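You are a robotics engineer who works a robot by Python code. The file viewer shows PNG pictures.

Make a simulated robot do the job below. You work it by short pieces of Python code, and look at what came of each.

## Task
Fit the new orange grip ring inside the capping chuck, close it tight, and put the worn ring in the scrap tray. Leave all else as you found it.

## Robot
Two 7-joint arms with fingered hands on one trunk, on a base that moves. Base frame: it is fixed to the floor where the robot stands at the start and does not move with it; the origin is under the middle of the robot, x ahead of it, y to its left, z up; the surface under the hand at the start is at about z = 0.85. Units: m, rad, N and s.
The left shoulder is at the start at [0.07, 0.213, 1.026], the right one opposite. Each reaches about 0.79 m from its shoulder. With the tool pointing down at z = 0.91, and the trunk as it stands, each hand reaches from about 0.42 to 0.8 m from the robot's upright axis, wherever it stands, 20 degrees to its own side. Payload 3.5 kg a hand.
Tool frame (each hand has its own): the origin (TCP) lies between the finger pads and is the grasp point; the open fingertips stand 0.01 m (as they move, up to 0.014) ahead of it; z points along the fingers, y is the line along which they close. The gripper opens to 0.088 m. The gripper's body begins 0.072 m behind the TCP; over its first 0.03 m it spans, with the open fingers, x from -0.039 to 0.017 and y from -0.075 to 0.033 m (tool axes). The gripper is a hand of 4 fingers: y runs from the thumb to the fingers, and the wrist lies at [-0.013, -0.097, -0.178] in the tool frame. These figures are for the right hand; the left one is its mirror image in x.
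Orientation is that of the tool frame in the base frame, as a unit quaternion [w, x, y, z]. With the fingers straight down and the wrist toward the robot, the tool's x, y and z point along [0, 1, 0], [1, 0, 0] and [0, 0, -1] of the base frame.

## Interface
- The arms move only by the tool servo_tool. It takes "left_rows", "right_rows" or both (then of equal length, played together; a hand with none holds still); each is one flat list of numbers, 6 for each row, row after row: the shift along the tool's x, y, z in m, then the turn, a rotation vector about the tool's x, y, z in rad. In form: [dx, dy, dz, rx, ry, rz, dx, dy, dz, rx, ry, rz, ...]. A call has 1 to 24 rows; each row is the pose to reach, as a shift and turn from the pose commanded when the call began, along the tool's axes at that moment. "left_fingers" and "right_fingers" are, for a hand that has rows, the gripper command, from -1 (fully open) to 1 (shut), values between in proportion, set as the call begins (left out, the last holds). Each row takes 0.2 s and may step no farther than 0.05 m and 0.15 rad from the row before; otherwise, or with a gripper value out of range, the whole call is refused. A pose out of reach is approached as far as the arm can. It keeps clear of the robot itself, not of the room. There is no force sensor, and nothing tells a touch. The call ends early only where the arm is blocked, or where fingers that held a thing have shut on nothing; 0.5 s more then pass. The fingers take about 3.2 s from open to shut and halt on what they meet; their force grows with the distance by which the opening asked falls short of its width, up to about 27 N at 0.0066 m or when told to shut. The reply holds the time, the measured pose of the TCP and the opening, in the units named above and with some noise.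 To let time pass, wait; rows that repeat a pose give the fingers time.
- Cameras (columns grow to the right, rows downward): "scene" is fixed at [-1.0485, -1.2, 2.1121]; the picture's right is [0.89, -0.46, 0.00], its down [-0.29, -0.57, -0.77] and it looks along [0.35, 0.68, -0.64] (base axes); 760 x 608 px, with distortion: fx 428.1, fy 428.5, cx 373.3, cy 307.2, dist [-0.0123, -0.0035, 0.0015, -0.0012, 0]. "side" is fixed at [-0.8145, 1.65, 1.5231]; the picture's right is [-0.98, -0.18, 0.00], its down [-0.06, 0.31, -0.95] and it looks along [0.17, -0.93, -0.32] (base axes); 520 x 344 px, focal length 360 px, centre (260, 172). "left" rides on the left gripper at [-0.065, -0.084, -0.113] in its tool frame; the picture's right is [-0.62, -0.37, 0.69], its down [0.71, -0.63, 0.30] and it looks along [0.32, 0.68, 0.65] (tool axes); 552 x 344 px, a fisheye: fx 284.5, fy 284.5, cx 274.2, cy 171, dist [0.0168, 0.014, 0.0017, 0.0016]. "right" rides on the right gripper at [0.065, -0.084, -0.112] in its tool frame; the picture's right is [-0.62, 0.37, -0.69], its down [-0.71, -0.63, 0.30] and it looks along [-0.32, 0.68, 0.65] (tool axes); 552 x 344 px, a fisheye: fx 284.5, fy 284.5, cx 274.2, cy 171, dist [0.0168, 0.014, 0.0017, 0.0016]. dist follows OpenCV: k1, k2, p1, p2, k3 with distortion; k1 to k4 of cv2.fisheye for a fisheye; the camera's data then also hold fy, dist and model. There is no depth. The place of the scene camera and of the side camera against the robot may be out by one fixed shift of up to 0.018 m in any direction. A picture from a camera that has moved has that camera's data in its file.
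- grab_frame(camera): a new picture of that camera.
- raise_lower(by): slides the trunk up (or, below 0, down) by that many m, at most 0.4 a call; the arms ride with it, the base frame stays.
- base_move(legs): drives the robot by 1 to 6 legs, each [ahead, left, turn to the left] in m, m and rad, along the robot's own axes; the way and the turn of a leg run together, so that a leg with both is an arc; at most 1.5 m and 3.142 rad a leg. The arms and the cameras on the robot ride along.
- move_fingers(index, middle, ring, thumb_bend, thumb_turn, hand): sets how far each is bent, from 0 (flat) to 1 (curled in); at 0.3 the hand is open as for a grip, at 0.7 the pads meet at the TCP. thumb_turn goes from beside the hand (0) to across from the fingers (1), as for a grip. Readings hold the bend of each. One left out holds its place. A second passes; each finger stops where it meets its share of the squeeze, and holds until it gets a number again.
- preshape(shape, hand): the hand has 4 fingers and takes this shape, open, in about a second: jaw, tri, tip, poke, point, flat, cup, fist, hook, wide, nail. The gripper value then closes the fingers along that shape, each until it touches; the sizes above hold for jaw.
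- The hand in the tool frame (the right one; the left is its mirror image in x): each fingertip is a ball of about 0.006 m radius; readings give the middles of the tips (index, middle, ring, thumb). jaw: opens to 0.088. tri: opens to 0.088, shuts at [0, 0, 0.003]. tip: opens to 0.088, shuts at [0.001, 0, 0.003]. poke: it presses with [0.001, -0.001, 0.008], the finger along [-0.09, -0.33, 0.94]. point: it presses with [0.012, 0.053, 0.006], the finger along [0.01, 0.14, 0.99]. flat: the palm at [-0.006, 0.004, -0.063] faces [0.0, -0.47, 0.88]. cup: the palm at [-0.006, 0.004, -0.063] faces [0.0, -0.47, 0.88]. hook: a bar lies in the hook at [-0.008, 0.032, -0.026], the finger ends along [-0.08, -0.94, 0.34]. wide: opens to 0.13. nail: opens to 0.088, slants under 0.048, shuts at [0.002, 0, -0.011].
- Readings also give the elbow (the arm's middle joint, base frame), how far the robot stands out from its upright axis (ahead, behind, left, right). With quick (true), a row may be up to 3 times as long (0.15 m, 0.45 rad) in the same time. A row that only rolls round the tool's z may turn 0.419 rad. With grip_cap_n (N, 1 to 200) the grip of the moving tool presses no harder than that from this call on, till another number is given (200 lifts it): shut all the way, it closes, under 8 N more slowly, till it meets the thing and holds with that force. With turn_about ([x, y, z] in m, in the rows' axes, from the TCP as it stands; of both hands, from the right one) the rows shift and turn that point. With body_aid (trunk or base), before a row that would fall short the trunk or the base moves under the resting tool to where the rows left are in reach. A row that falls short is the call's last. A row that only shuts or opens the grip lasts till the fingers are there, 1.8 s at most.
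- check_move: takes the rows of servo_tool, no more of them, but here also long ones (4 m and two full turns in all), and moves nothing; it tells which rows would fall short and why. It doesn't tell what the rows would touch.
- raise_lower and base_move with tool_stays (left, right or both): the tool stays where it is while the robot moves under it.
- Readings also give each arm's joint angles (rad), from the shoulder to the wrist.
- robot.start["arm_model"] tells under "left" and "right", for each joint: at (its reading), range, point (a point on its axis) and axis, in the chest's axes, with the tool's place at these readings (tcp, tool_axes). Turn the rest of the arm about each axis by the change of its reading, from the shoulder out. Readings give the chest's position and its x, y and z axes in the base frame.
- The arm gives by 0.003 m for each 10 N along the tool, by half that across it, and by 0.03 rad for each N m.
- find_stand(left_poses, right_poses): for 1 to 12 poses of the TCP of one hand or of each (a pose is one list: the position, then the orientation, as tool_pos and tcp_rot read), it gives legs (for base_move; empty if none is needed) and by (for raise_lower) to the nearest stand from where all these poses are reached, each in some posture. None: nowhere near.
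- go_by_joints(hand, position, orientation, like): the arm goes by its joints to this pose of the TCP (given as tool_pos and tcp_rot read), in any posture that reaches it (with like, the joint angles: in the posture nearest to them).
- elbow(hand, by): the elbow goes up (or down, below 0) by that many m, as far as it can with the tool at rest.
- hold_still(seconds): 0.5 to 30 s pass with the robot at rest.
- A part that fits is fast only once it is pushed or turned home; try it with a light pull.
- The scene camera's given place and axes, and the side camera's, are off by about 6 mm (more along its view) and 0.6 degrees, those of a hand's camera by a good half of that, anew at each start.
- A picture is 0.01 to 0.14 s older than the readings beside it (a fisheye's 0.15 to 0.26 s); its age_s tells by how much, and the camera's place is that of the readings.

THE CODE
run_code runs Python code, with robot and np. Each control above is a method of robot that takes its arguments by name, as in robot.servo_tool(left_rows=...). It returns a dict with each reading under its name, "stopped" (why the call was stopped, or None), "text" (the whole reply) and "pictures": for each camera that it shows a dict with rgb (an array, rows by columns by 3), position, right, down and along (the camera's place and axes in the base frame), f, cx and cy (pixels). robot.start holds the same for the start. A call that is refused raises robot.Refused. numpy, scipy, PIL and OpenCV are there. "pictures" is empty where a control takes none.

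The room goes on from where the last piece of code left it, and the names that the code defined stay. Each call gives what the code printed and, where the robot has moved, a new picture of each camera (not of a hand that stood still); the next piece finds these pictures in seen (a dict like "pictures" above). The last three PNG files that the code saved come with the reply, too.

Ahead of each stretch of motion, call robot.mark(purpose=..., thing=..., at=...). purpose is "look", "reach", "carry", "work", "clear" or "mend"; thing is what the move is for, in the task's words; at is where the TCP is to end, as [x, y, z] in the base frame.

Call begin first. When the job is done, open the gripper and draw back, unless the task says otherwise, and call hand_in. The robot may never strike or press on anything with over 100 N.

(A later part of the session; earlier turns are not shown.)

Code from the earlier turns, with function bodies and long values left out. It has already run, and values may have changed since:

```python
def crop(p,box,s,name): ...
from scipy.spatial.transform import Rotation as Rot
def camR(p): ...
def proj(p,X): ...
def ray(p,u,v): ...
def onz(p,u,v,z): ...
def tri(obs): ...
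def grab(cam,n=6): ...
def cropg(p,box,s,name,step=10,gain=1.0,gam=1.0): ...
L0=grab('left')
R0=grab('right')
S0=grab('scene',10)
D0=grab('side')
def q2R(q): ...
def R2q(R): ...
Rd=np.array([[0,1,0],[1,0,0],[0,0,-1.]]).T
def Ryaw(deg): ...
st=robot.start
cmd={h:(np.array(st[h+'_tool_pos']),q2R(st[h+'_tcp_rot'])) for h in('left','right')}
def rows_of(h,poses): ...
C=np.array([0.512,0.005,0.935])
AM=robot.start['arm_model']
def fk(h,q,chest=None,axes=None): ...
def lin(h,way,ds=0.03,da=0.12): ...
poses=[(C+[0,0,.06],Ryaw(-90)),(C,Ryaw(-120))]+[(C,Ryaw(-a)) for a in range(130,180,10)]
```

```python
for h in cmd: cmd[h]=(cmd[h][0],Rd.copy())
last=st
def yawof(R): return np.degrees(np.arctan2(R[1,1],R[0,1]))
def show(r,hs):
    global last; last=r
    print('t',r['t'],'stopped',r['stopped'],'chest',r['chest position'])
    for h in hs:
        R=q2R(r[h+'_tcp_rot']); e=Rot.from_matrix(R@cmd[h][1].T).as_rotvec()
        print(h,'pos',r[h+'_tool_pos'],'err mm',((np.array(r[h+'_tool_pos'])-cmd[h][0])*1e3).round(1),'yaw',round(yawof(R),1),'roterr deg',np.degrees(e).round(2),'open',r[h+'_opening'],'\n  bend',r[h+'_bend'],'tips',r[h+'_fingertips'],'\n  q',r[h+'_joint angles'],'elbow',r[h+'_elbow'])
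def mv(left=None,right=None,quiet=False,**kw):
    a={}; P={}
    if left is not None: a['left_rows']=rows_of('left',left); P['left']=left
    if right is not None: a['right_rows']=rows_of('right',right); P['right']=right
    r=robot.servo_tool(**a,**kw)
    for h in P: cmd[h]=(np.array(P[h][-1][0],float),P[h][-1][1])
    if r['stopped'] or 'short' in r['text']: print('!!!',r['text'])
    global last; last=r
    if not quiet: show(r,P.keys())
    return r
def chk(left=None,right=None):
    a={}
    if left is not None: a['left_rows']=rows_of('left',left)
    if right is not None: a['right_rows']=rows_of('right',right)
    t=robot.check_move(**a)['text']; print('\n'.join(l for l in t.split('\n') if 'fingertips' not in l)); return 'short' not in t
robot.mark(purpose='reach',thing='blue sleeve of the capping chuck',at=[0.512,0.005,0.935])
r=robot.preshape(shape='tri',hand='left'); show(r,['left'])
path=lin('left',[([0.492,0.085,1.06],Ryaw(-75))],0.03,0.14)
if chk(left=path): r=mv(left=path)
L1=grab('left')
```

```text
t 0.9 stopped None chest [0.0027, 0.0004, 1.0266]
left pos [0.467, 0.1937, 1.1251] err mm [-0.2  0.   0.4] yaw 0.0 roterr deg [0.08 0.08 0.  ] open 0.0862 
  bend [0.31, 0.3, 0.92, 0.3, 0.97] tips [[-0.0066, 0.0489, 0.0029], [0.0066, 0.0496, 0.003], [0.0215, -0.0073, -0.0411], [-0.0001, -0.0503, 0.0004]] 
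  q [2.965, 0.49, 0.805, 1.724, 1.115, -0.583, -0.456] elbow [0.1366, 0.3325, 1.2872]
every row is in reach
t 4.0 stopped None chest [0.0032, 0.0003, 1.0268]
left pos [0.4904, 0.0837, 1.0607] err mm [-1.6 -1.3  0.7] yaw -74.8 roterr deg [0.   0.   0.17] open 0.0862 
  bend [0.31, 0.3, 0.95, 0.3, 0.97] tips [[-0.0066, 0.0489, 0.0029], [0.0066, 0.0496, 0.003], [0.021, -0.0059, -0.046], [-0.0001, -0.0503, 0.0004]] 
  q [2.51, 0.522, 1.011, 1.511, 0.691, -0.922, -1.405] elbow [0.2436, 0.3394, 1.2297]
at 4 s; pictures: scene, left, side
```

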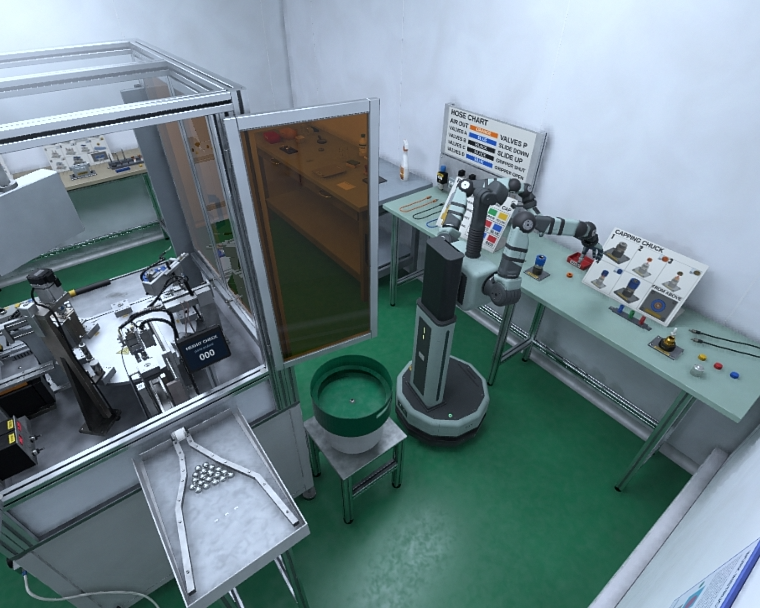

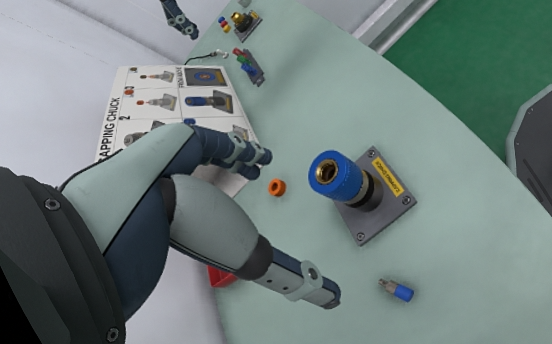

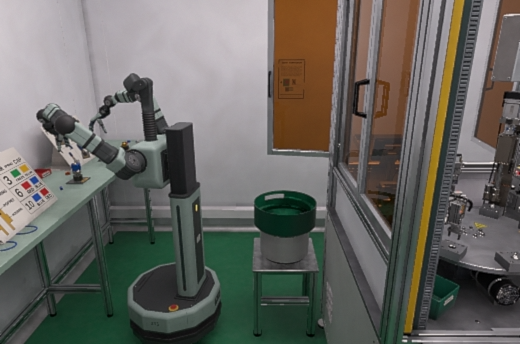

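```python
cropg(L1,(260,135,425,255),8,'a.png')
im=cropg(L1,(105,55,245,150),9,None).rotate(-90,expand=True); im.save('b.png')
print(robot.grab_frame(camera='left').keys())
```

```text
dict_keys(['stopped', 'text', 'taken', 'pictures'])
at 4 s; pictures: a.png, b.png
```

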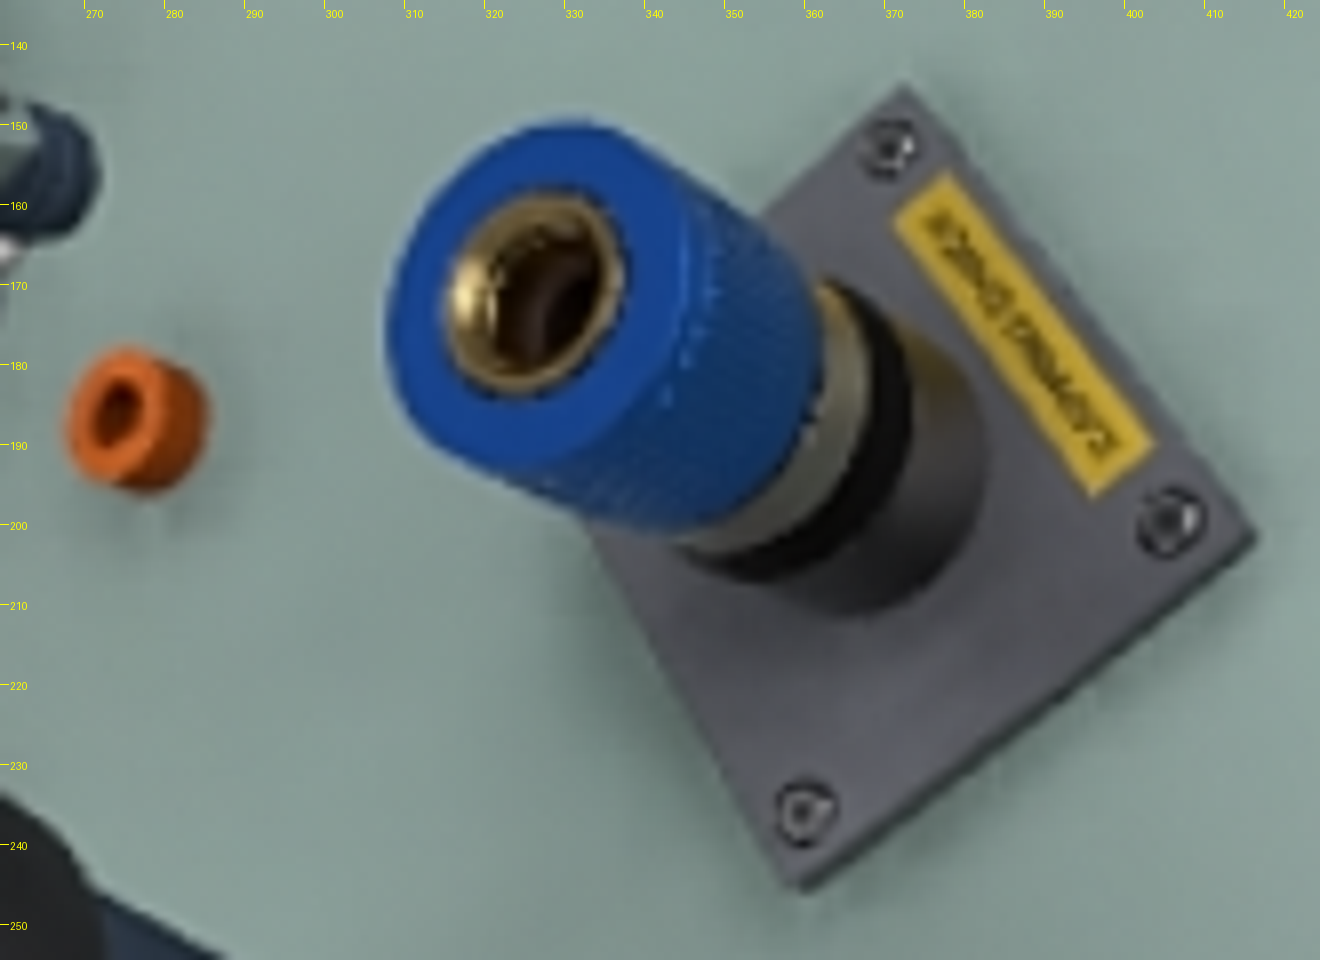

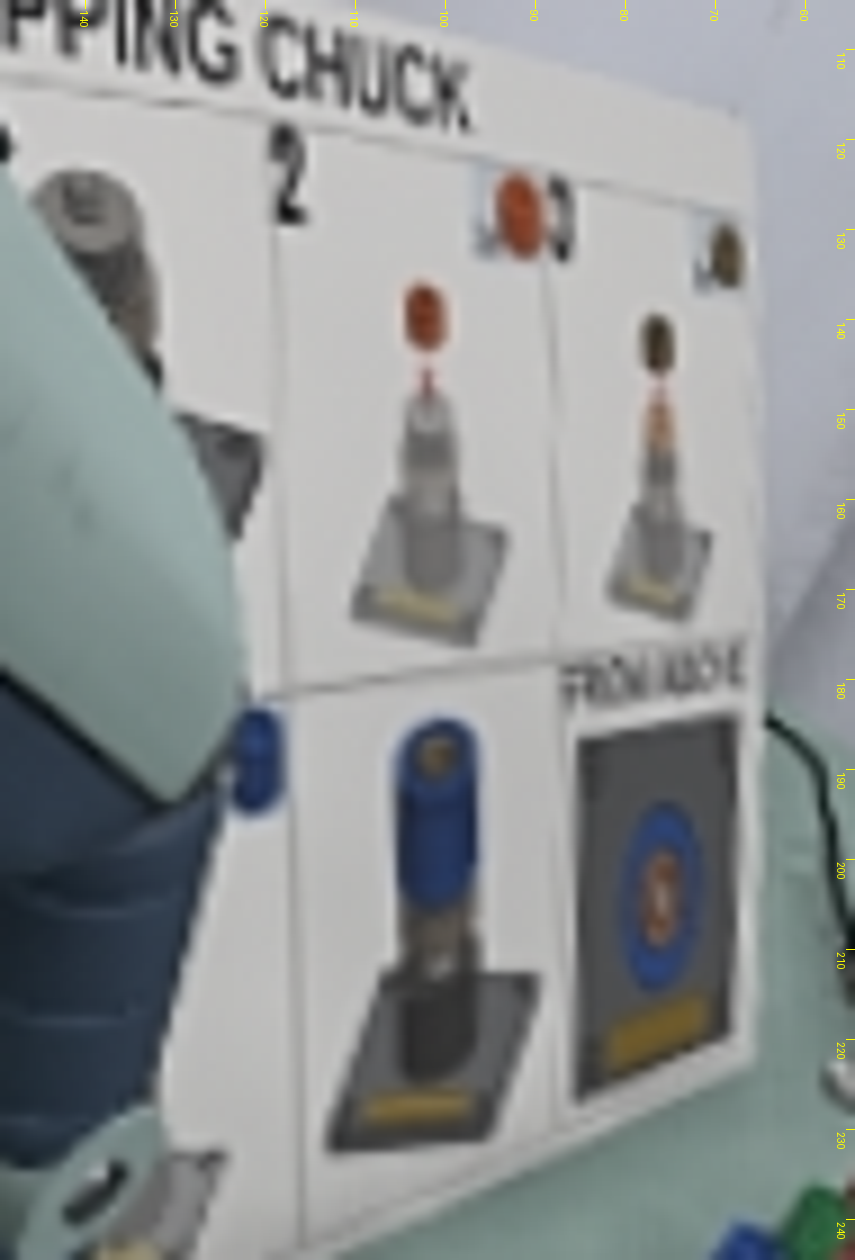

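```python
OBS={'top':[('L0',490.6,91.8),('L1',326.2,171.0)],
's1':[('L0',460,141.0),('L1',360.1,236.0)],
's2':[('L0',504.2,167.2),('L1',405.7,199.6)],
's3':[('L0',533,115.6),('L1',370.5,153.0)],
'ring':[('L0',461.0,39.6),('L1',274.3,186.2),('R0',123.3,99.7)]}
for k,v in OBS.items(): print(k,tri([(globals()[n],a,b) for n,a,b in v if n[0]=='L']))
X,_=tri([(globals()[n],a,b) for n,a,b in OBS['top']])
path=lin('left',[([X[0],X[1],X[2]+0.035],Ryaw(-150))],0.03,0.14)
if abs(X[2]-0.953)<0.012 and chk(left=path): r=mv(left=path,left_fingers=-0.7)
L2=grab('left')
cropg(L2,(240,130,440,300),6,'a.png')
```

```text
top (array([0.4880489 , 0.02772482, 0.99941103]), [array([1.98, 1.64]), array([-2.6 ,  1.07])])
s1 (array([0.50061468, 0.07165251, 0.9506114 ]), [array([1.53, 1.63]), array([-2.51,  0.77])])
s2 (array([0.4500562 , 0.06121289, 0.94550813]), [array([0.46, 0.69]), array([-0.91,  0.18])])
s3 (array([ 0.46435933, -0.00674329,  0.93106536]), [array([0.8 , 0.81]), array([-1.07,  0.4 ])])
ring (array([ 0.59860193, -0.04750776,  0.92772247]), [array([2.22, 1.14]), array([-2.2,  1.2])])
at 4 s; pictures: a.png
```

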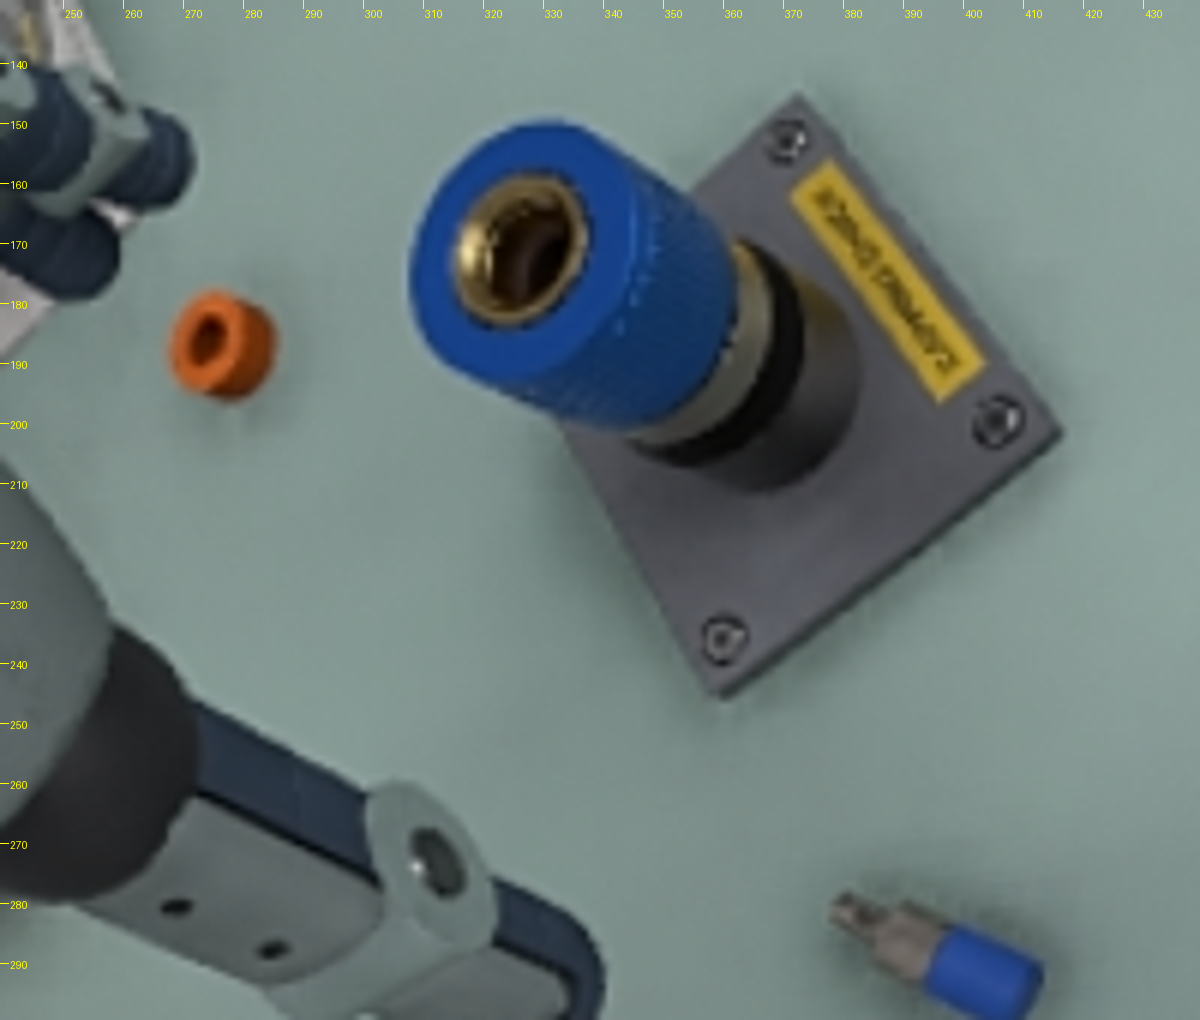

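```python
from scipy.optimize import least_squares
print(L0['position'],L1['position'])
OBS['top']+=[('S0',540.6,256.6)]
OBS['ring']+=[('S0',569.2,273.8)]
OBS['s4']=[('R0',39.7,107.3)]
OBS['c3']=[('L0',541.5,114),('L1',372.5,144.8),('R0',0,162.5),('S0',538.8,280.8),('D0',90.5,176.7)]
OBS['c2']=[('L0',506.5,177),('L1',416.7,201.3),('S0',522.3,271.7),('D0',82,183.2)]
OBS['c1']=[('L0',452.2,143.8),('L1',358.7,245.5),('D0',64.8,183.2)]
OBS['c4']=[('R0',49,108.5),('S0',550,274)]
OBS['tnl']=[('L0',381,57.5),('R0',129.5,14)]
OBS['tnr']=[('L0',411,14.5),('R0',176,60.5)]
OBS['tfr']=[('L0',379,7.5),('R0',202,40)]
del OBS['s4']
CAL={k:np.zeros(6) for k in 'LRSD'}
def fix(p,c):
    q=dict(p); Rm=camR(p); q['position']=p['position']+Rm.T@c[:3]
    Rn=Rot.from_rotvec(c[3:]).as_matrix().T@Rm
    q['right'],q['down'],q['along']=Rn; return q
def F(n): return fix(globals()[n],CAL[n[0]])
PT={}
def ba(extra=None):
    keys=list(OBS); x0=list(np.concatenate([CAL[k] for k in 'LRSD']))
    for k in keys: x0+=list(PT[k] if k in PT else onz(globals()[OBS[k][0][0]],*OBS[k][0][1:3],0.87))
    def res(x):
        cal={k:x[6*i:6*i+6] for i,k in enumerate('LRSD')}; out=[]
        pts={k:x[24+3*j:27+3*j] for j,k in enumerate(keys)}
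        for k in keys:
            for n,u,v in OBS[k]: out+=list((proj(fix(globals()[n],cal[n[0]]),pts[k])[0]-[u,v])/0.5)
        for k in 'LR': out+=list(cal[k][:3]/0.003)+list(cal[k][3:]/0.006)
        for k in 'SD': out+=list(cal[k][:3]/0.012)+list(cal[k][3:]/0.01)
        for g in (['s1','s2','s3','s4'],['c1','c2','c3','c4']):
            g=[k for k in g if k in pts]
            out+=[(pts[k][2]-pts[g[0]][2])/0.0003 for k in g[1:]]
        out+=list((pts['top'][:2]-(pts['s1'][:2]+pts['s3'][:2])/2)/0.004)
        if extra: out+=extra(cal,pts)
        return np.array(out)
    s=least_squares(res,x0,x_scale=0.01)
    sd=np.sqrt(np.diag(np.linalg.inv(s.jac.T@s.jac)))
    for i,k in enumerate('LRSD'): CAL[k]=s.x[6*i:6*i+6]; print(k,(CAL[k][:3]*1e3).round(1),np.degrees(CAL[k][3:]).round(2),(sd[6*i:6*i+3]*1e3).round(1))
    for j,k in enumerate(keys):
        PT[k]=s.x[24+3*j:27+3*j]
        print(k,PT[k].round(4),(sd[24+3*j:27+3*j]*1e3).round(1),' '.join(n+str((proj(F(n),PT[k])[0]-[u,v]).round(1)) for n,u,v in OBS[k]))
ba()
```

```text
[0.3821 0.1298 1.2375] [0.4054 0.1491 1.1737]
L [ 2.4  3.4 -5.9] [-0.12  0.65  0.12] [2.  1.5 1.8]
R [-0.6  0.3  0.7] [-0.03 -0.   -0.3 ] [2.4 2.2 2.1]
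S [0.  0.8 1.8] [-0.1  -0.14  0.12] [10.6 10.6 11.5]
D [-0.9 -0.   2.5] [-0.07  0.04  0.04] [10.8 10.5 11.5]
top [0.5024 0.0035 0.9511] [1.5 1.8 3.9] L0[ 0. -0.] L1[0. 0.] S0[-0.1  0. ]
s1 [0.5306 0.0493 0.8588] [2.  1.6 5.8] L0[0.  0.1] L1[-0.1 -0. ]
s2 [0.4603 0.0372 0.8588] [1.1 1.7 5.8] L0[-0.  0.] L1[ 0. -0.]
s3 [ 0.4742 -0.043   0.8588] [1.5 2.9 5.8] L0[-0.  -0.1] L1[0.1 0. ]
ring [ 0.637  -0.0888  0.862 ] [2.7 2.1 4. ] L0[0.2 0.1] L1[0.1 0. ] R0[ 0.2 -0.2] S0[ 0.1 -0.1]
c3 [ 0.4677 -0.0549  0.8536] [1.2 1.8 3.8] L0[ 0.1 -0.3] L1[0.2 0.2] R0[-0.1  0. ] S0[ 0.3 -0.1] D0[-0.2  0.2]
c2 [0.4504 0.0439 0.8536] [0.8 1.  3.8] L0[-0.   0.3] L1[-0.2 -0.2] S0[ 0.3 -0.3] D0[-0.2 -0.1]
c1 [0.5388 0.0582 0.8536] [1.3 1.1 3.8] L0[ 0.1 -0.1] L1[-0.   0.2] D0[ 0.4 -0.2]
c4 [ 0.5528 -0.0392  0.8536] [1.8 1.8 3.8] R0[ 0.1 -0. ] S0[-0.6  0.5]
tnl [0.7279 0.0172 0.8811] [4.  1.8 4.5] L0[-0.4 -0.4] R0[-0.4  0.3]
tnr [ 0.7425 -0.0862  0.8786] [4.4 2.4 4.6] L0[0.1 0.1] R0[ 0.1 -0.1]
tfr [ 0.8237 -0.0767  0.8784] [5.9 2.5 5. ] L0[0. 0.] R0[ 0. -0.]
at 4 s; pictures: none, as the robot has not moved
```

```python
robot.mark(purpose='reach',thing='blue sleeve of the capping chuck',at=[0.503,0.004,0.935])
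path=lin('left',[([0.503,0.004,0.985],Ryaw(-150))],0.03,0.14)
if chk(left=path): r=mv(left=path,left_fingers=-0.7)
L2=grab('left')
cropg(L2,(250,140,430,300),7,'a.png')
for k in PT: print(k,proj(F('L2'),PT[k]).round(1))
```

```text
every row is in reach
t 6.6 stopped None chest [0.0032, 0.0011, 1.026]
left pos [0.5014, 0.002, 0.9858] err mm [-1.6 -2.   0.8] yaw -150.3 roterr deg [-0.26  0.02 -0.26] open 0.0766 
  bend [0.35, 0.36, 0.95, 0.37, 0.98] tips [[-0.006, 0.041, 0.0054], [0.0074, 0.043, 0.0037], [0.021, -0.0059, -0.046], [-0.0003, -0.0434, 0.0025]] 
  q [2.149, -0.059, 0.719, 0.799, 0.054, -1.792, -2.098] elbow [0.3306, 0.1747, 1.1683]
top [[312.6 223.7]]
s1 [[425.2 261.7]]
s2 [[399.1 186.3]]
s3 [[327.6 221. ]]
ring [[295.7 378.6]]
c3 [[320.6 218.3]]
c2 [[405.4 175.7]]
c1 [[438.2 269.7]]
c4 [[338.9 298.5]]
tnl [[385.  495.5]]
tnr [[288.3 473.7]]
tfr [[296.3 536.8]]
at 7 s; pictures: scene, left, side, a.png
```

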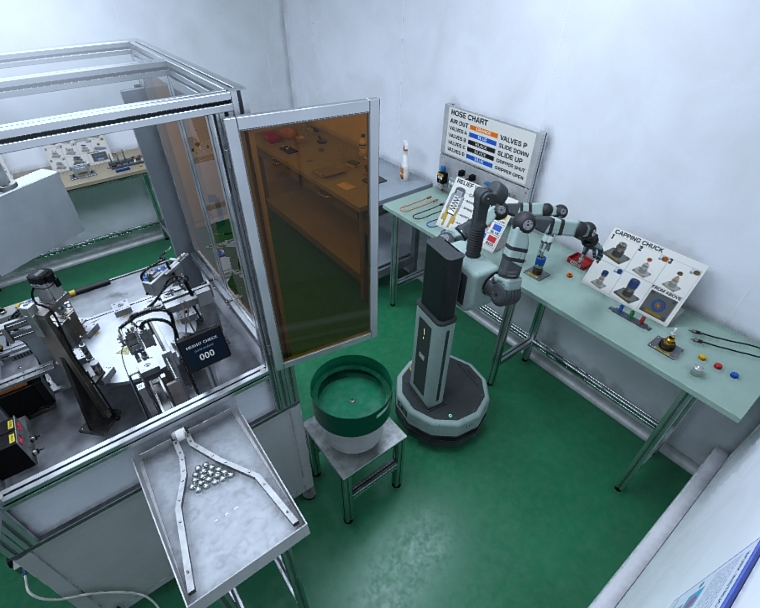

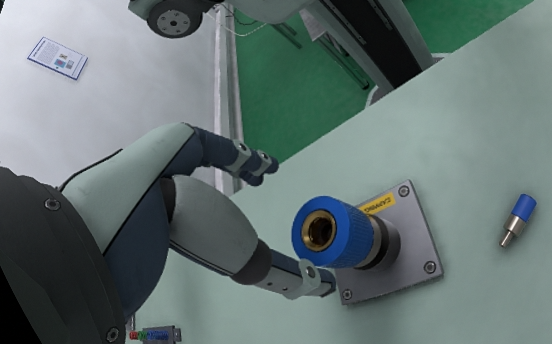

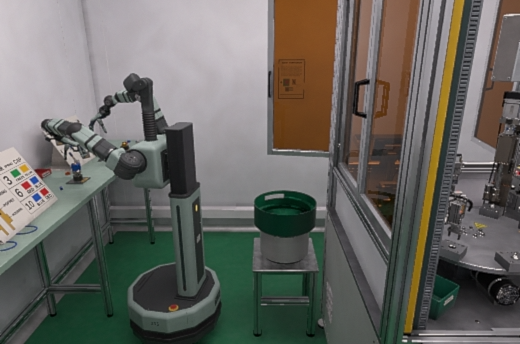

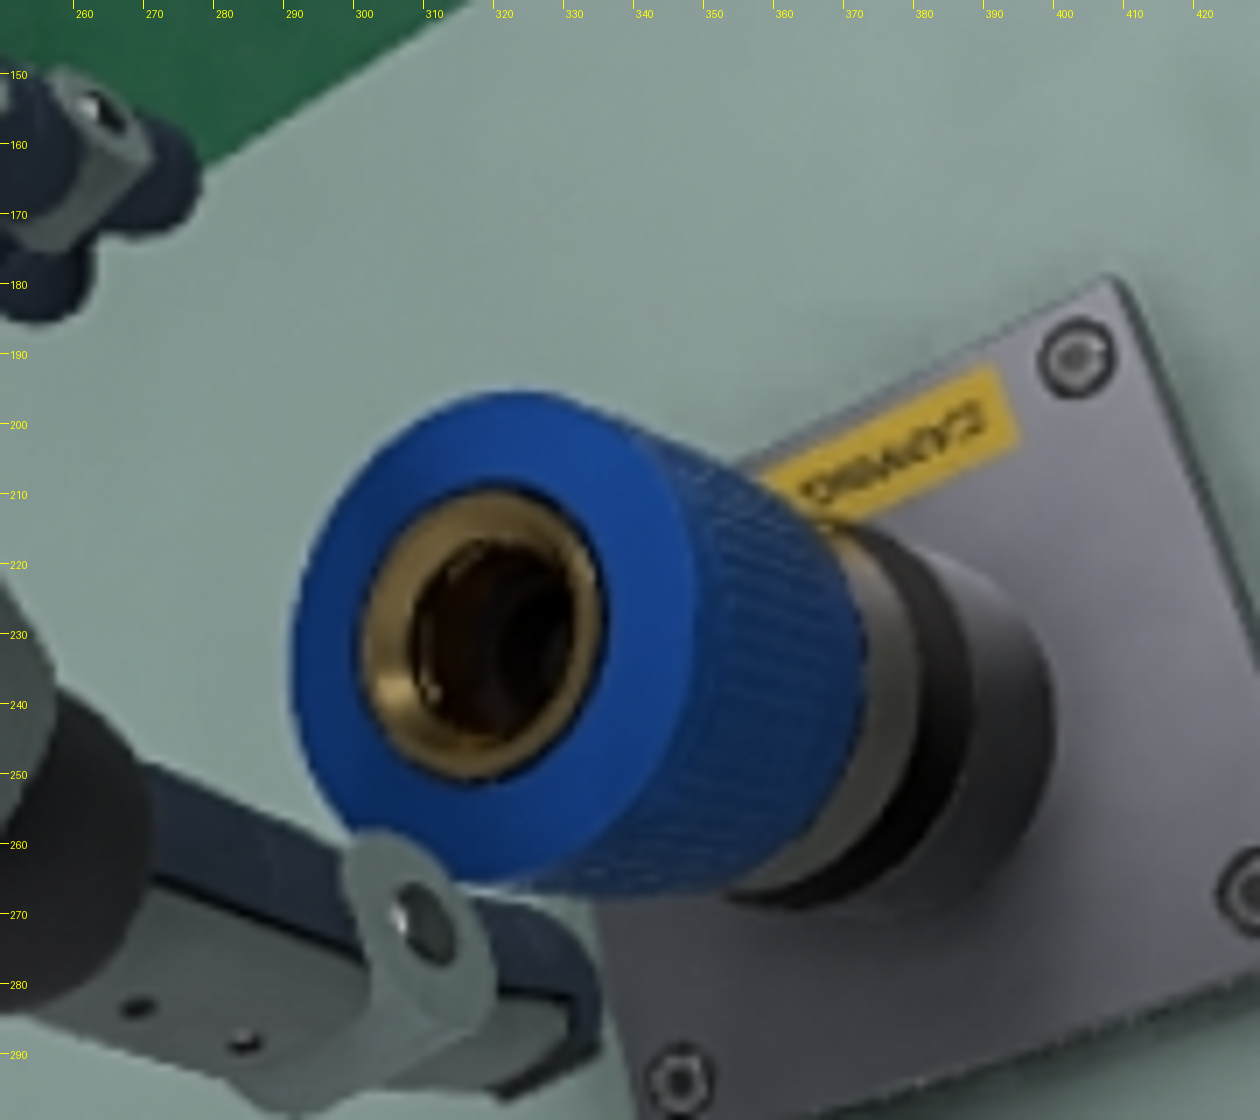

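```python
cropg(L2,(330,165,455,315),8,'a.png')
OBS['top']+=[('L2',318.0,229.8)]
OBS['s2']+=[('L2',403.3,190.6)]
OBS['s1']+=[('L2',429.6,266.9)]
OBS['s4']=[('L2',346.7,294.0),('R0',39.7,107.3)]
OBS['c2']+=[('L2',408.5,178.5)]
ba()
def circ(c,r,n=72):
    a=np.linspace(0,2*np.pi,n); return np.array(c)+r*np.stack([np.cos(a),np.sin(a),0*a],1)
def overlay(p,box,s,name,circles=(),pts=(),**kw):
    from PIL import ImageDraw
    im=cropg(p,box,s,None,**kw); d=ImageDraw.Draw(im)
    for c,r in circles:
        uv=(proj(p,circ(c,r))-box[:2]+.5)*s
        for x,y in uv: d.ellipse([x-1,y-1,x+1,y+1],fill=(255,0,255))
    for X in pts:
        x,y=(proj(p,X)[0]-box[:2]+.5)*s; d.line([x-5,y,x+5,y],fill=(0,255,0)); d.line([x,y-5,x,y+5],fill=(0,255,0))
    if name: im.save(name)
    return im
def tipsW(h,r=None):
    r=r or last; return np.array(r[h+'_tool_pos'])+np.array(r[h+'_fingertips'])@q2R(r[h+'_tcp_rot']).T
T=PT['top']
cs=[(T,0.021),(T,0.0125),(T-[0,0,.042],0.021),([T[0],T[1],PT['c1'][2]],0.022)]
overlay(F('L2'),(250,140,430,300),7,'b.png',cs,tipsW('left'))
overlay(F('L1'),(260,135,425,255),8,'c.png',cs)
```

```text
L [ 0.1  4.4 -4.9] [-0.59  0.8  -0.62] [1.9 1.4 1.7]
R [ 1.6 -0.2  4.1] [-0.11  0.23 -0.39] [2.2 1.9 1.9]
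S [-1.5  1.9 -1.8] [-0.17 -0.06  0.18] [10.5 10.6 11.3]
D [-0.5  1.1  1.8] [-0.13  0.   -0.04] [10.8 10.5 11.5]
top [0.5074 0.0019 0.9457] [0.6 0.7 2.8] L0[ 0.2 -0.7] L1[0.3 0.3] S0[-0.1  0. ] L2[ 0.1 -0.1]
s1 [0.5358 0.049  0.8493] [0.6 0.6 2.7] L0[-0.1  0.1] L1[0.1 0.6] L2[-0.4 -0.1]
s2 [0.4635 0.0355 0.8493] [0.5 0.5 2.7] L0[0.1 0.1] L1[0.5 0.4] L2[-0.4  0.3]
s3 [ 0.4792 -0.0474  0.8493] [0.8 0.9 2.8] L0[ 0.2 -0.2] L1[0.2 0.3]
ring [ 0.6456 -0.0906  0.8542] [1.7 1.2 3.1] L0[0.4 0.3] L1[-0.1  0. ] R0[ 0.1 -0.2] S0[0.4 0. ]
c3 [ 0.4719 -0.0572  0.8484] [0.8 0.8 2.7] L0[-0.1 -0.3] L1[0.1 0.3] R0[-0.3  0.3] S0[ 0.3 -0.1] D0[-0.2  0.1]
c2 [0.4528 0.0429 0.8483] [0.4 0.4 2.7] L0[-0.1  0. ] L1[-0.2 -0.1] S0[-0.1 -0.3] D0[-0.1 -0. ] L2[-0.  -0.1]
c1 [0.5421 0.0589 0.8483] [0.8 0.7 2.7] L0[ 0.2 -0.2] L1[0.  0.3] D0[ 0.3 -0.1]
c4 [ 0.5585 -0.0412  0.8484] [1.2 1.1 2.8] R0[ 0.1 -0. ] S0[-0.5  0.4]
tnl [0.74   0.0185 0.8714] [2.7 1.3 3.5] L0[-0.7 -0.6] R0[-0.6  0.5]
tnr [ 0.7558 -0.0876  0.8692] [3.1 1.5 3.7] L0[0.2 0.1] R0[ 0.1 -0.1]
tfr [ 0.841  -0.0775  0.8675] [4.4 1.8 4.1] L0[-0. -0.] R0[-0.  0.]
s4 [ 0.5505 -0.0332  0.8492] [0.8 0.8 2.7] L2[-0.  -0.6] R0[ 0.6 -0.4]
at 7 s; pictures: a.png, b.png, c.png
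```

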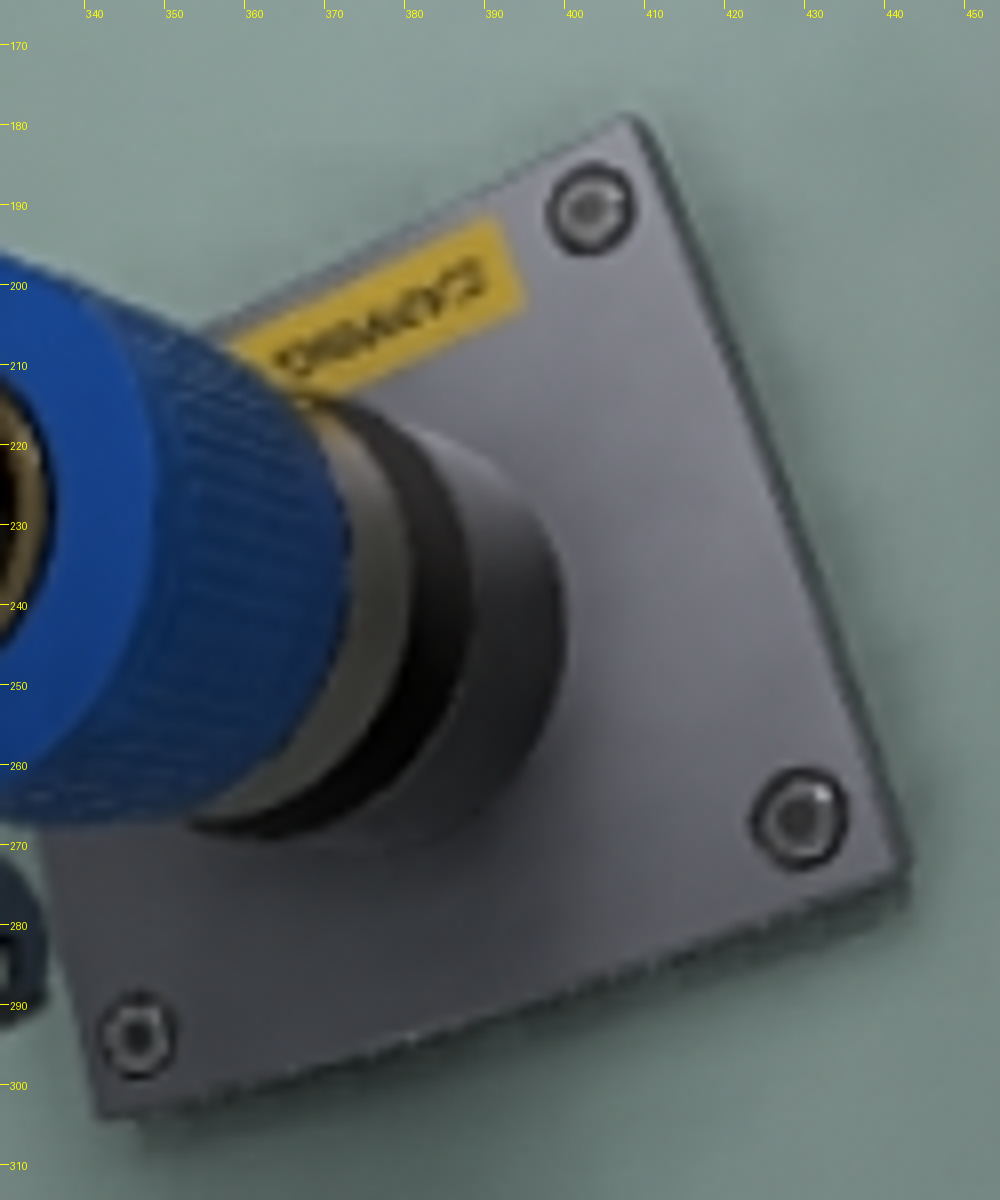

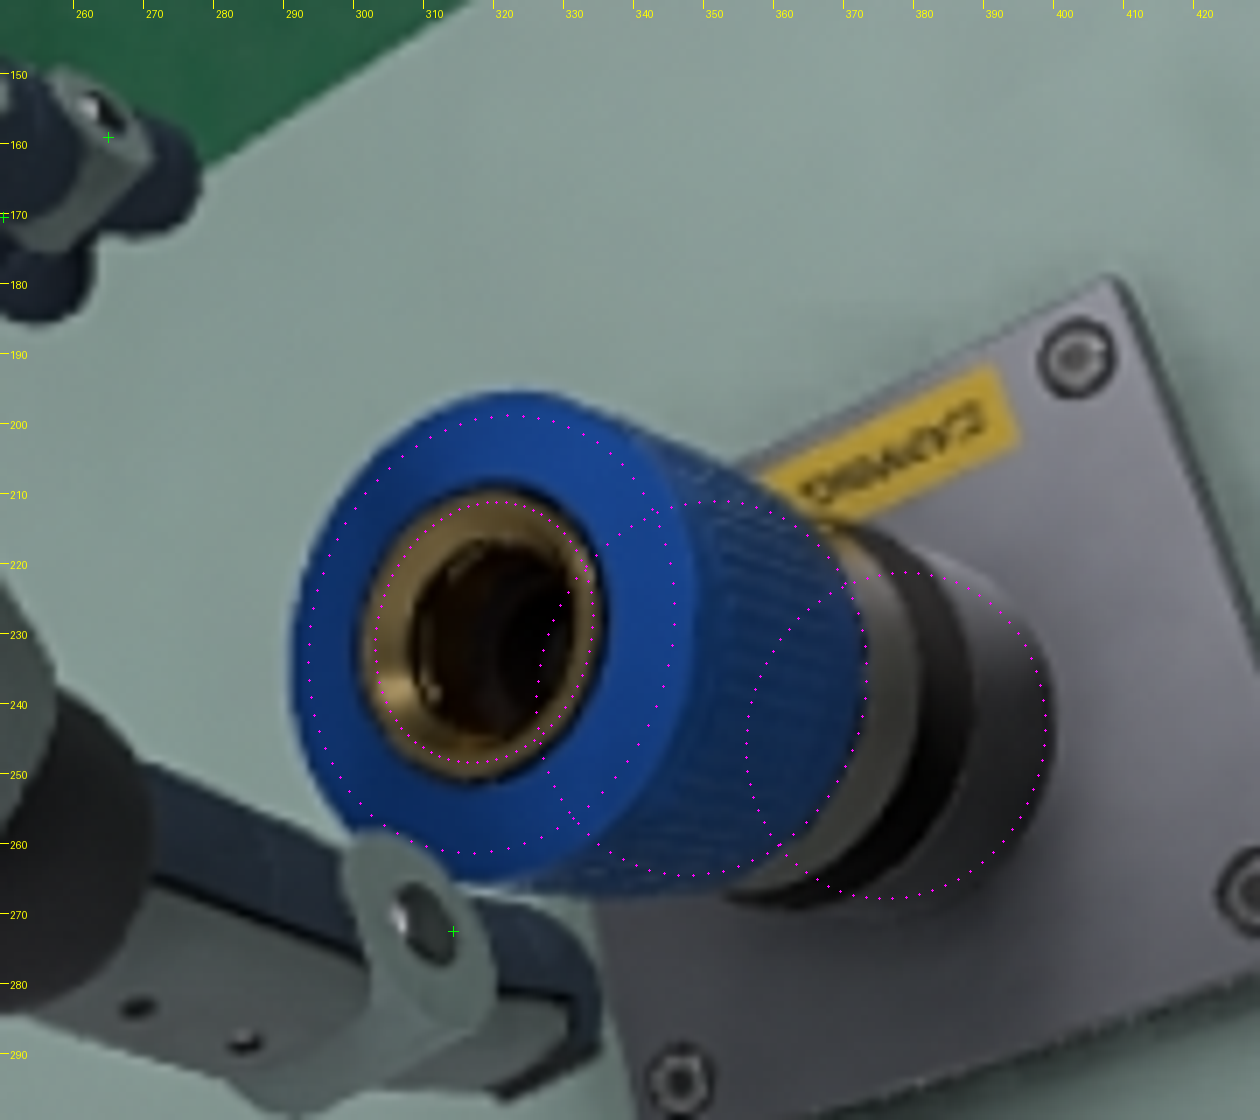

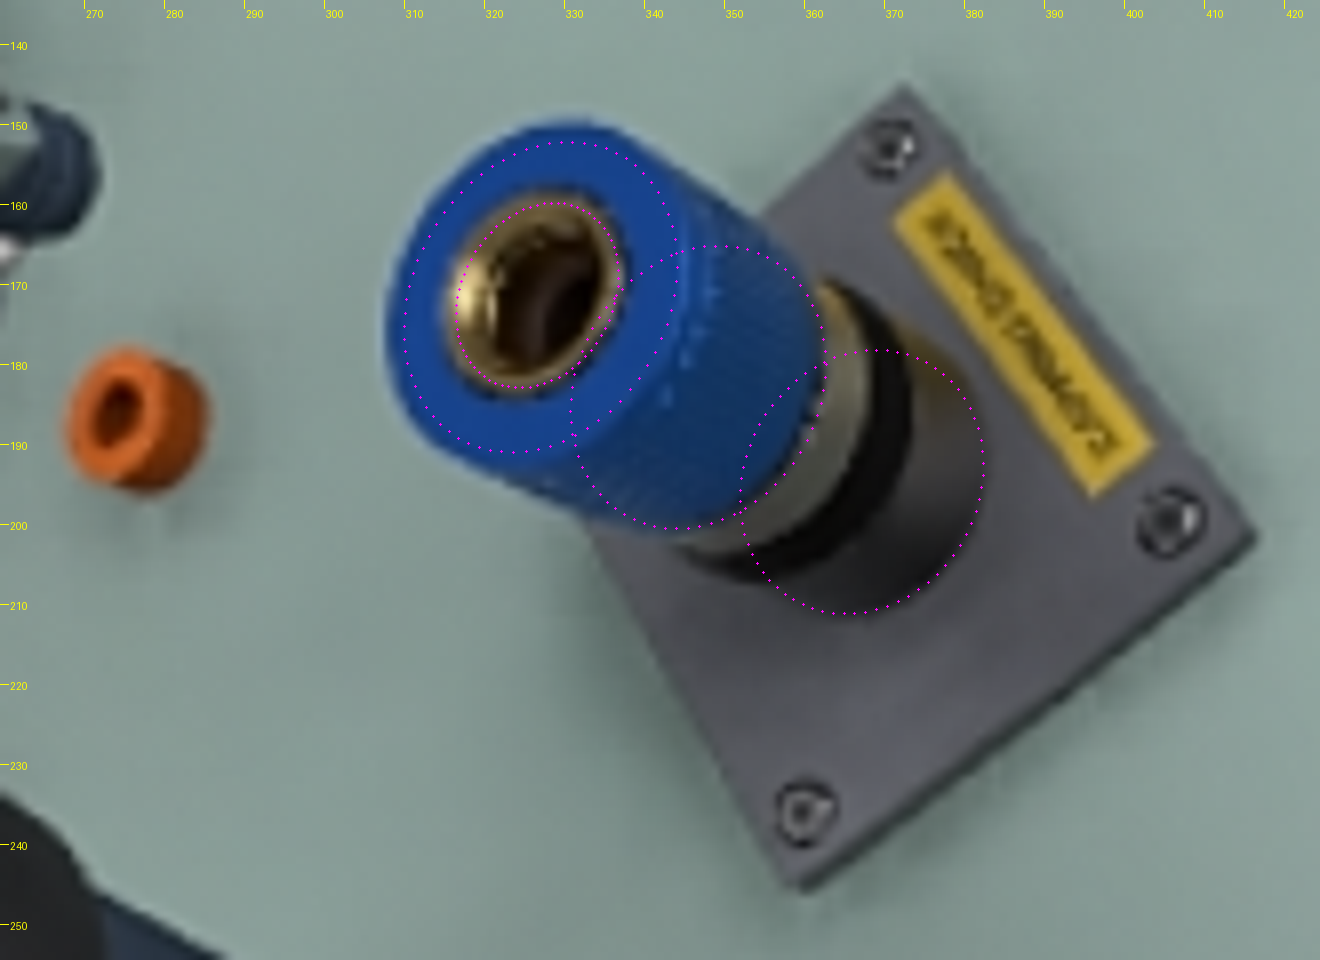

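```python
tw=tipsW('left')
TIPOBS=[('L2',tw[0],269,164),('L2',tw[1],254.3,176.7),('L2',tw[3],323,281)]
def extra(cal,pts):
    out=[]
    for n,X,u,v in TIPOBS: out+=list((proj(fix(globals()[n],cal[n[0]]),X)[0]-[u,v])/1.2)
    return out
OBS['c1']+=[('L2',442,273)]; OBS['c4']+=[('L2',341.3,303.8)]
ba(extra)
T=PT['top']
cs=[(T,0.0233),(T,0.0145),(T-[0,0,.038],0.0233),([T[0],T[1],PT['c1'][2]],0.023)]
overlay(F('L2'),(230,140,430,310),6,'b.png',cs,tipsW('left'))
overlay(F('R0'),(180,130,350,340),6,'c.png',[],tipsW('right',st))
```

```text
L [-4.8  0.5 -4.6] [-0.75  1.36 -0.22] [0.6 0.8 0.9]
R [ 1.5 -1.6  3.7] [-0.13  0.03 -0.3 ] [2.  1.8 1.5]
S [-0.7  0.1 -1.3] [-0.1  -0.08  0.19] [10.5 10.6 11.3]
D [-0.7 -0.1  2.2] [-0.05  0.    0.02] [10.8 10.5 11.5]
top [0.5056 0.003  0.9529] [0.4 0.6 1.1] L0[ 0.7 -0.6] L1[0.1 0.8] S0[-0.1 -0.3] L2[ 0.  -0.1]
s1 [0.5342 0.0486 0.8554] [0.4 0.5 1.3] L0[ 0.1 -0.2] L1[0.2 0.6] L2[-0.3 -0. ]
s2 [0.4627 0.0356 0.8554] [0.4 0.4 1.3] L0[ 0.2 -0. ] L1[0.6 0.6] L2[-0.4  0.3]
s3 [ 0.4776 -0.0464  0.8554] [0.7 0.8 1.3] L0[ 0.1 -0.1] L1[0.1 0.2]
ring [ 0.642  -0.0898  0.8597] [1.3 1.1 1.8] L0[0.4 0.3] L1[-0.4  0.1] R0[ 0.  -0.1] S0[0.2 0.1]
c3 [ 0.4709 -0.0565  0.8535] [0.6 0.8 1.3] L0[-0.3 -0.3] L1[-0.2  0.4] R0[-0.5  0.6] S0[ 0.3 -0.1] D0[-0.3  0.2]
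c2 [0.4521 0.0428 0.8535] [0.4 0.4 1.3] L0[0.1 0. ] L1[0.2 0. ] S0[ 0.  -0.2] D0[-0.1 -0.1] L2[-0.   0.2]
c1 [0.5411 0.0583 0.8535] [0.4 0.5 1.3] L0[ 0.2 -0.4] L1[0.2 0.6] D0[ 0.3 -0.1] L2[-0.1 -0.1]
c4 [ 0.5576 -0.0406  0.8534] [0.7 0.8 1.3] R0[ 0.6 -0.5] S0[-0.4  0.4] L2[-0.1 -0.6]
tnl [0.7356 0.018  0.8763] [2.3 1.2 2.4] L0[-0.7 -0.6] R0[-0.6  0.5]
tnr [ 0.7505 -0.0869  0.8743] [2.6 1.4 2.6] L0[0.1 0.1] R0[ 0.1 -0.1]
tfr [ 0.8339 -0.077   0.8726] [3.7 1.7 3.1] L0[-0.1 -0.1] R0[-0.1  0.1]
s4 [ 0.5484 -0.033   0.8553] [0.6 0.8 1.3] L2[-0.1 -0.5] R0[ 0.4 -0.5]
at 7 s; pictures: b.png, c.png
```

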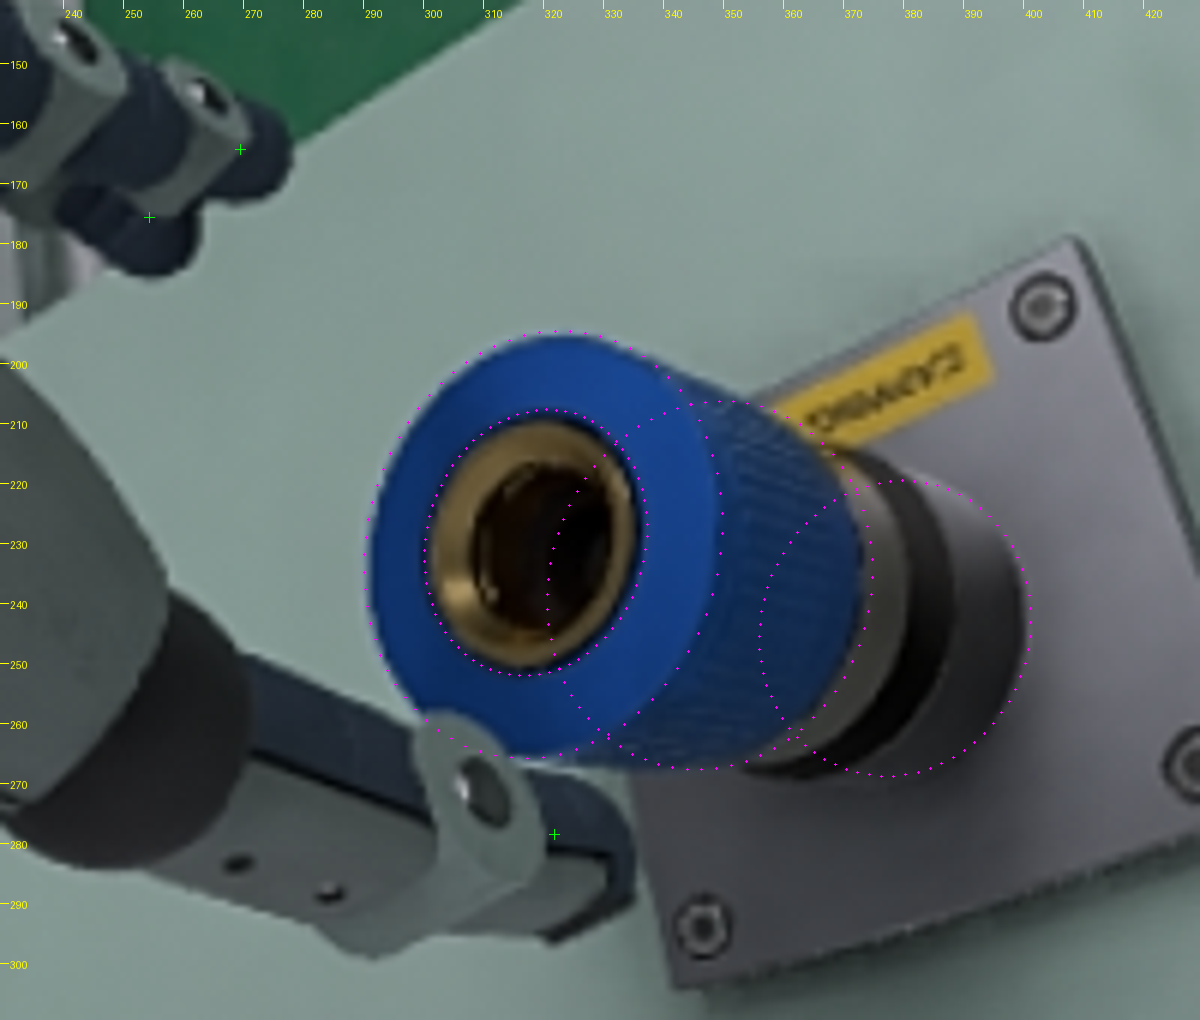

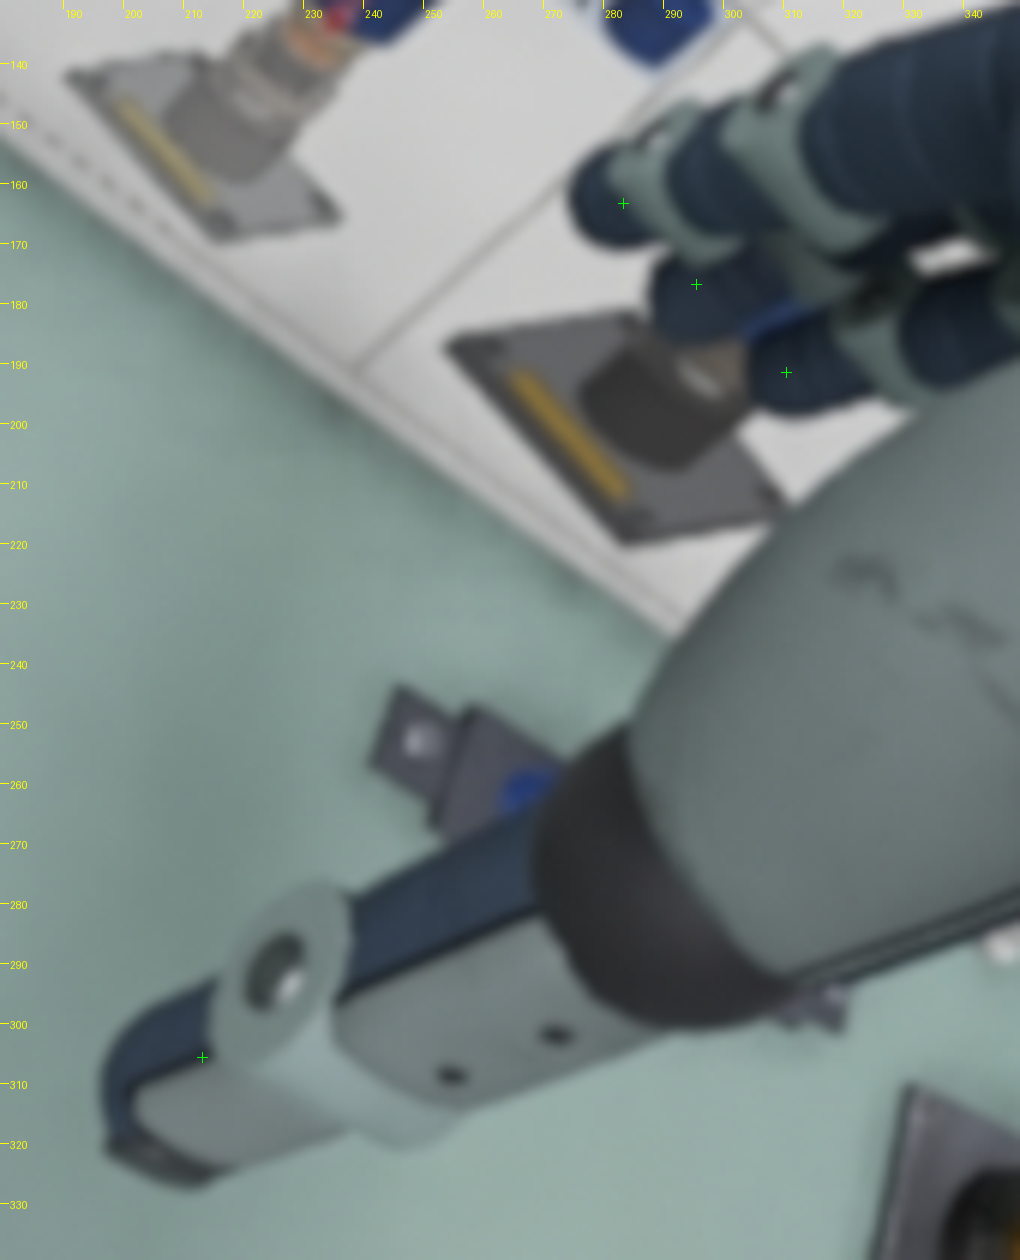

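```python
AX=np.array([0.5073,0.0038])
def ease(h,p1,R1=None,n=5):
    p0,R0_=cmd[h]; R1=R0_ if R1 is None else R1; rv=Rot.from_matrix(R0_.T@R1).as_rotvec(); out=[]
    for i in range(1,n+1):
        t=i/n; s=0.5*(t*t*(3-2*t))+0.5*(1-(1-t)**2)
        out.append((p0+(np.array(p1)-p0)*s,R0_@Rot.from_rotvec(rv*s).as_matrix()))
    return out
r=mv(left=ease('left',[AX[0],AX[1],0.939],n=5),left_fingers=-0.42)
L3=grab('left',4); r3=r
r=mv(left=[cmd['left']],left_fingers=1)
L4=grab('left',4); r4=r; R4=grab('right',4)
cs=[(T,0.0228),(T,0.014),(T-[0,0,.037],0.0228)]
overlay(F('L3'),(200,130,400,300),6,'a.png',cs,tipsW('left',r3))
overlay(F('L4'),(200,130,400,300),6,'b.png',cs,tipsW('left'))
```

```text
t 8.7 stopped None chest [0.0035, 0.0008, 1.026]
left pos [0.5059, 0.004, 0.9388] err mm [-1.4  0.2 -0.2] yaw -150.2 roterr deg [-0.26  0.02 -0.16] open 0.0631 
  bend [0.42, 0.42, 0.95, 0.41, 0.99] tips [[-0.0072, 0.0369, 0.0028], [0.0066, 0.0371, 0.0042], [0.0209, -0.0067, -0.0467], [0.0004, -0.0384, 0.0033]] 
  q [2.103, -0.047, 0.677, 0.876, 0.016, -1.686, -2.114] elbow [0.3365, 0.182, 1.1568]
t 10.6 stopped None chest [0.0037, 0.0007, 1.026]
left pos [0.506, 0.0041, 0.9385] err mm [-1.3  0.3 -0.5] yaw -150.2 roterr deg [-0.26  0.02 -0.16] open 0.0353 
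  bend [0.52, 0.52, 0.98, 0.57, 1.0] tips [[-0.0074, 0.0249, 0.0029], [0.0073, 0.027, 0.0037], [0.0208, -0.0056, -0.0506], [0.001, -0.0248, 0.0028]] 
  q [2.103, -0.047, 0.675, 0.876, 0.016, -1.686, -2.114] elbow [0.3365, 0.182, 1.1568]
at 11 s; pictures: scene, left, side, a.png, b.png
```

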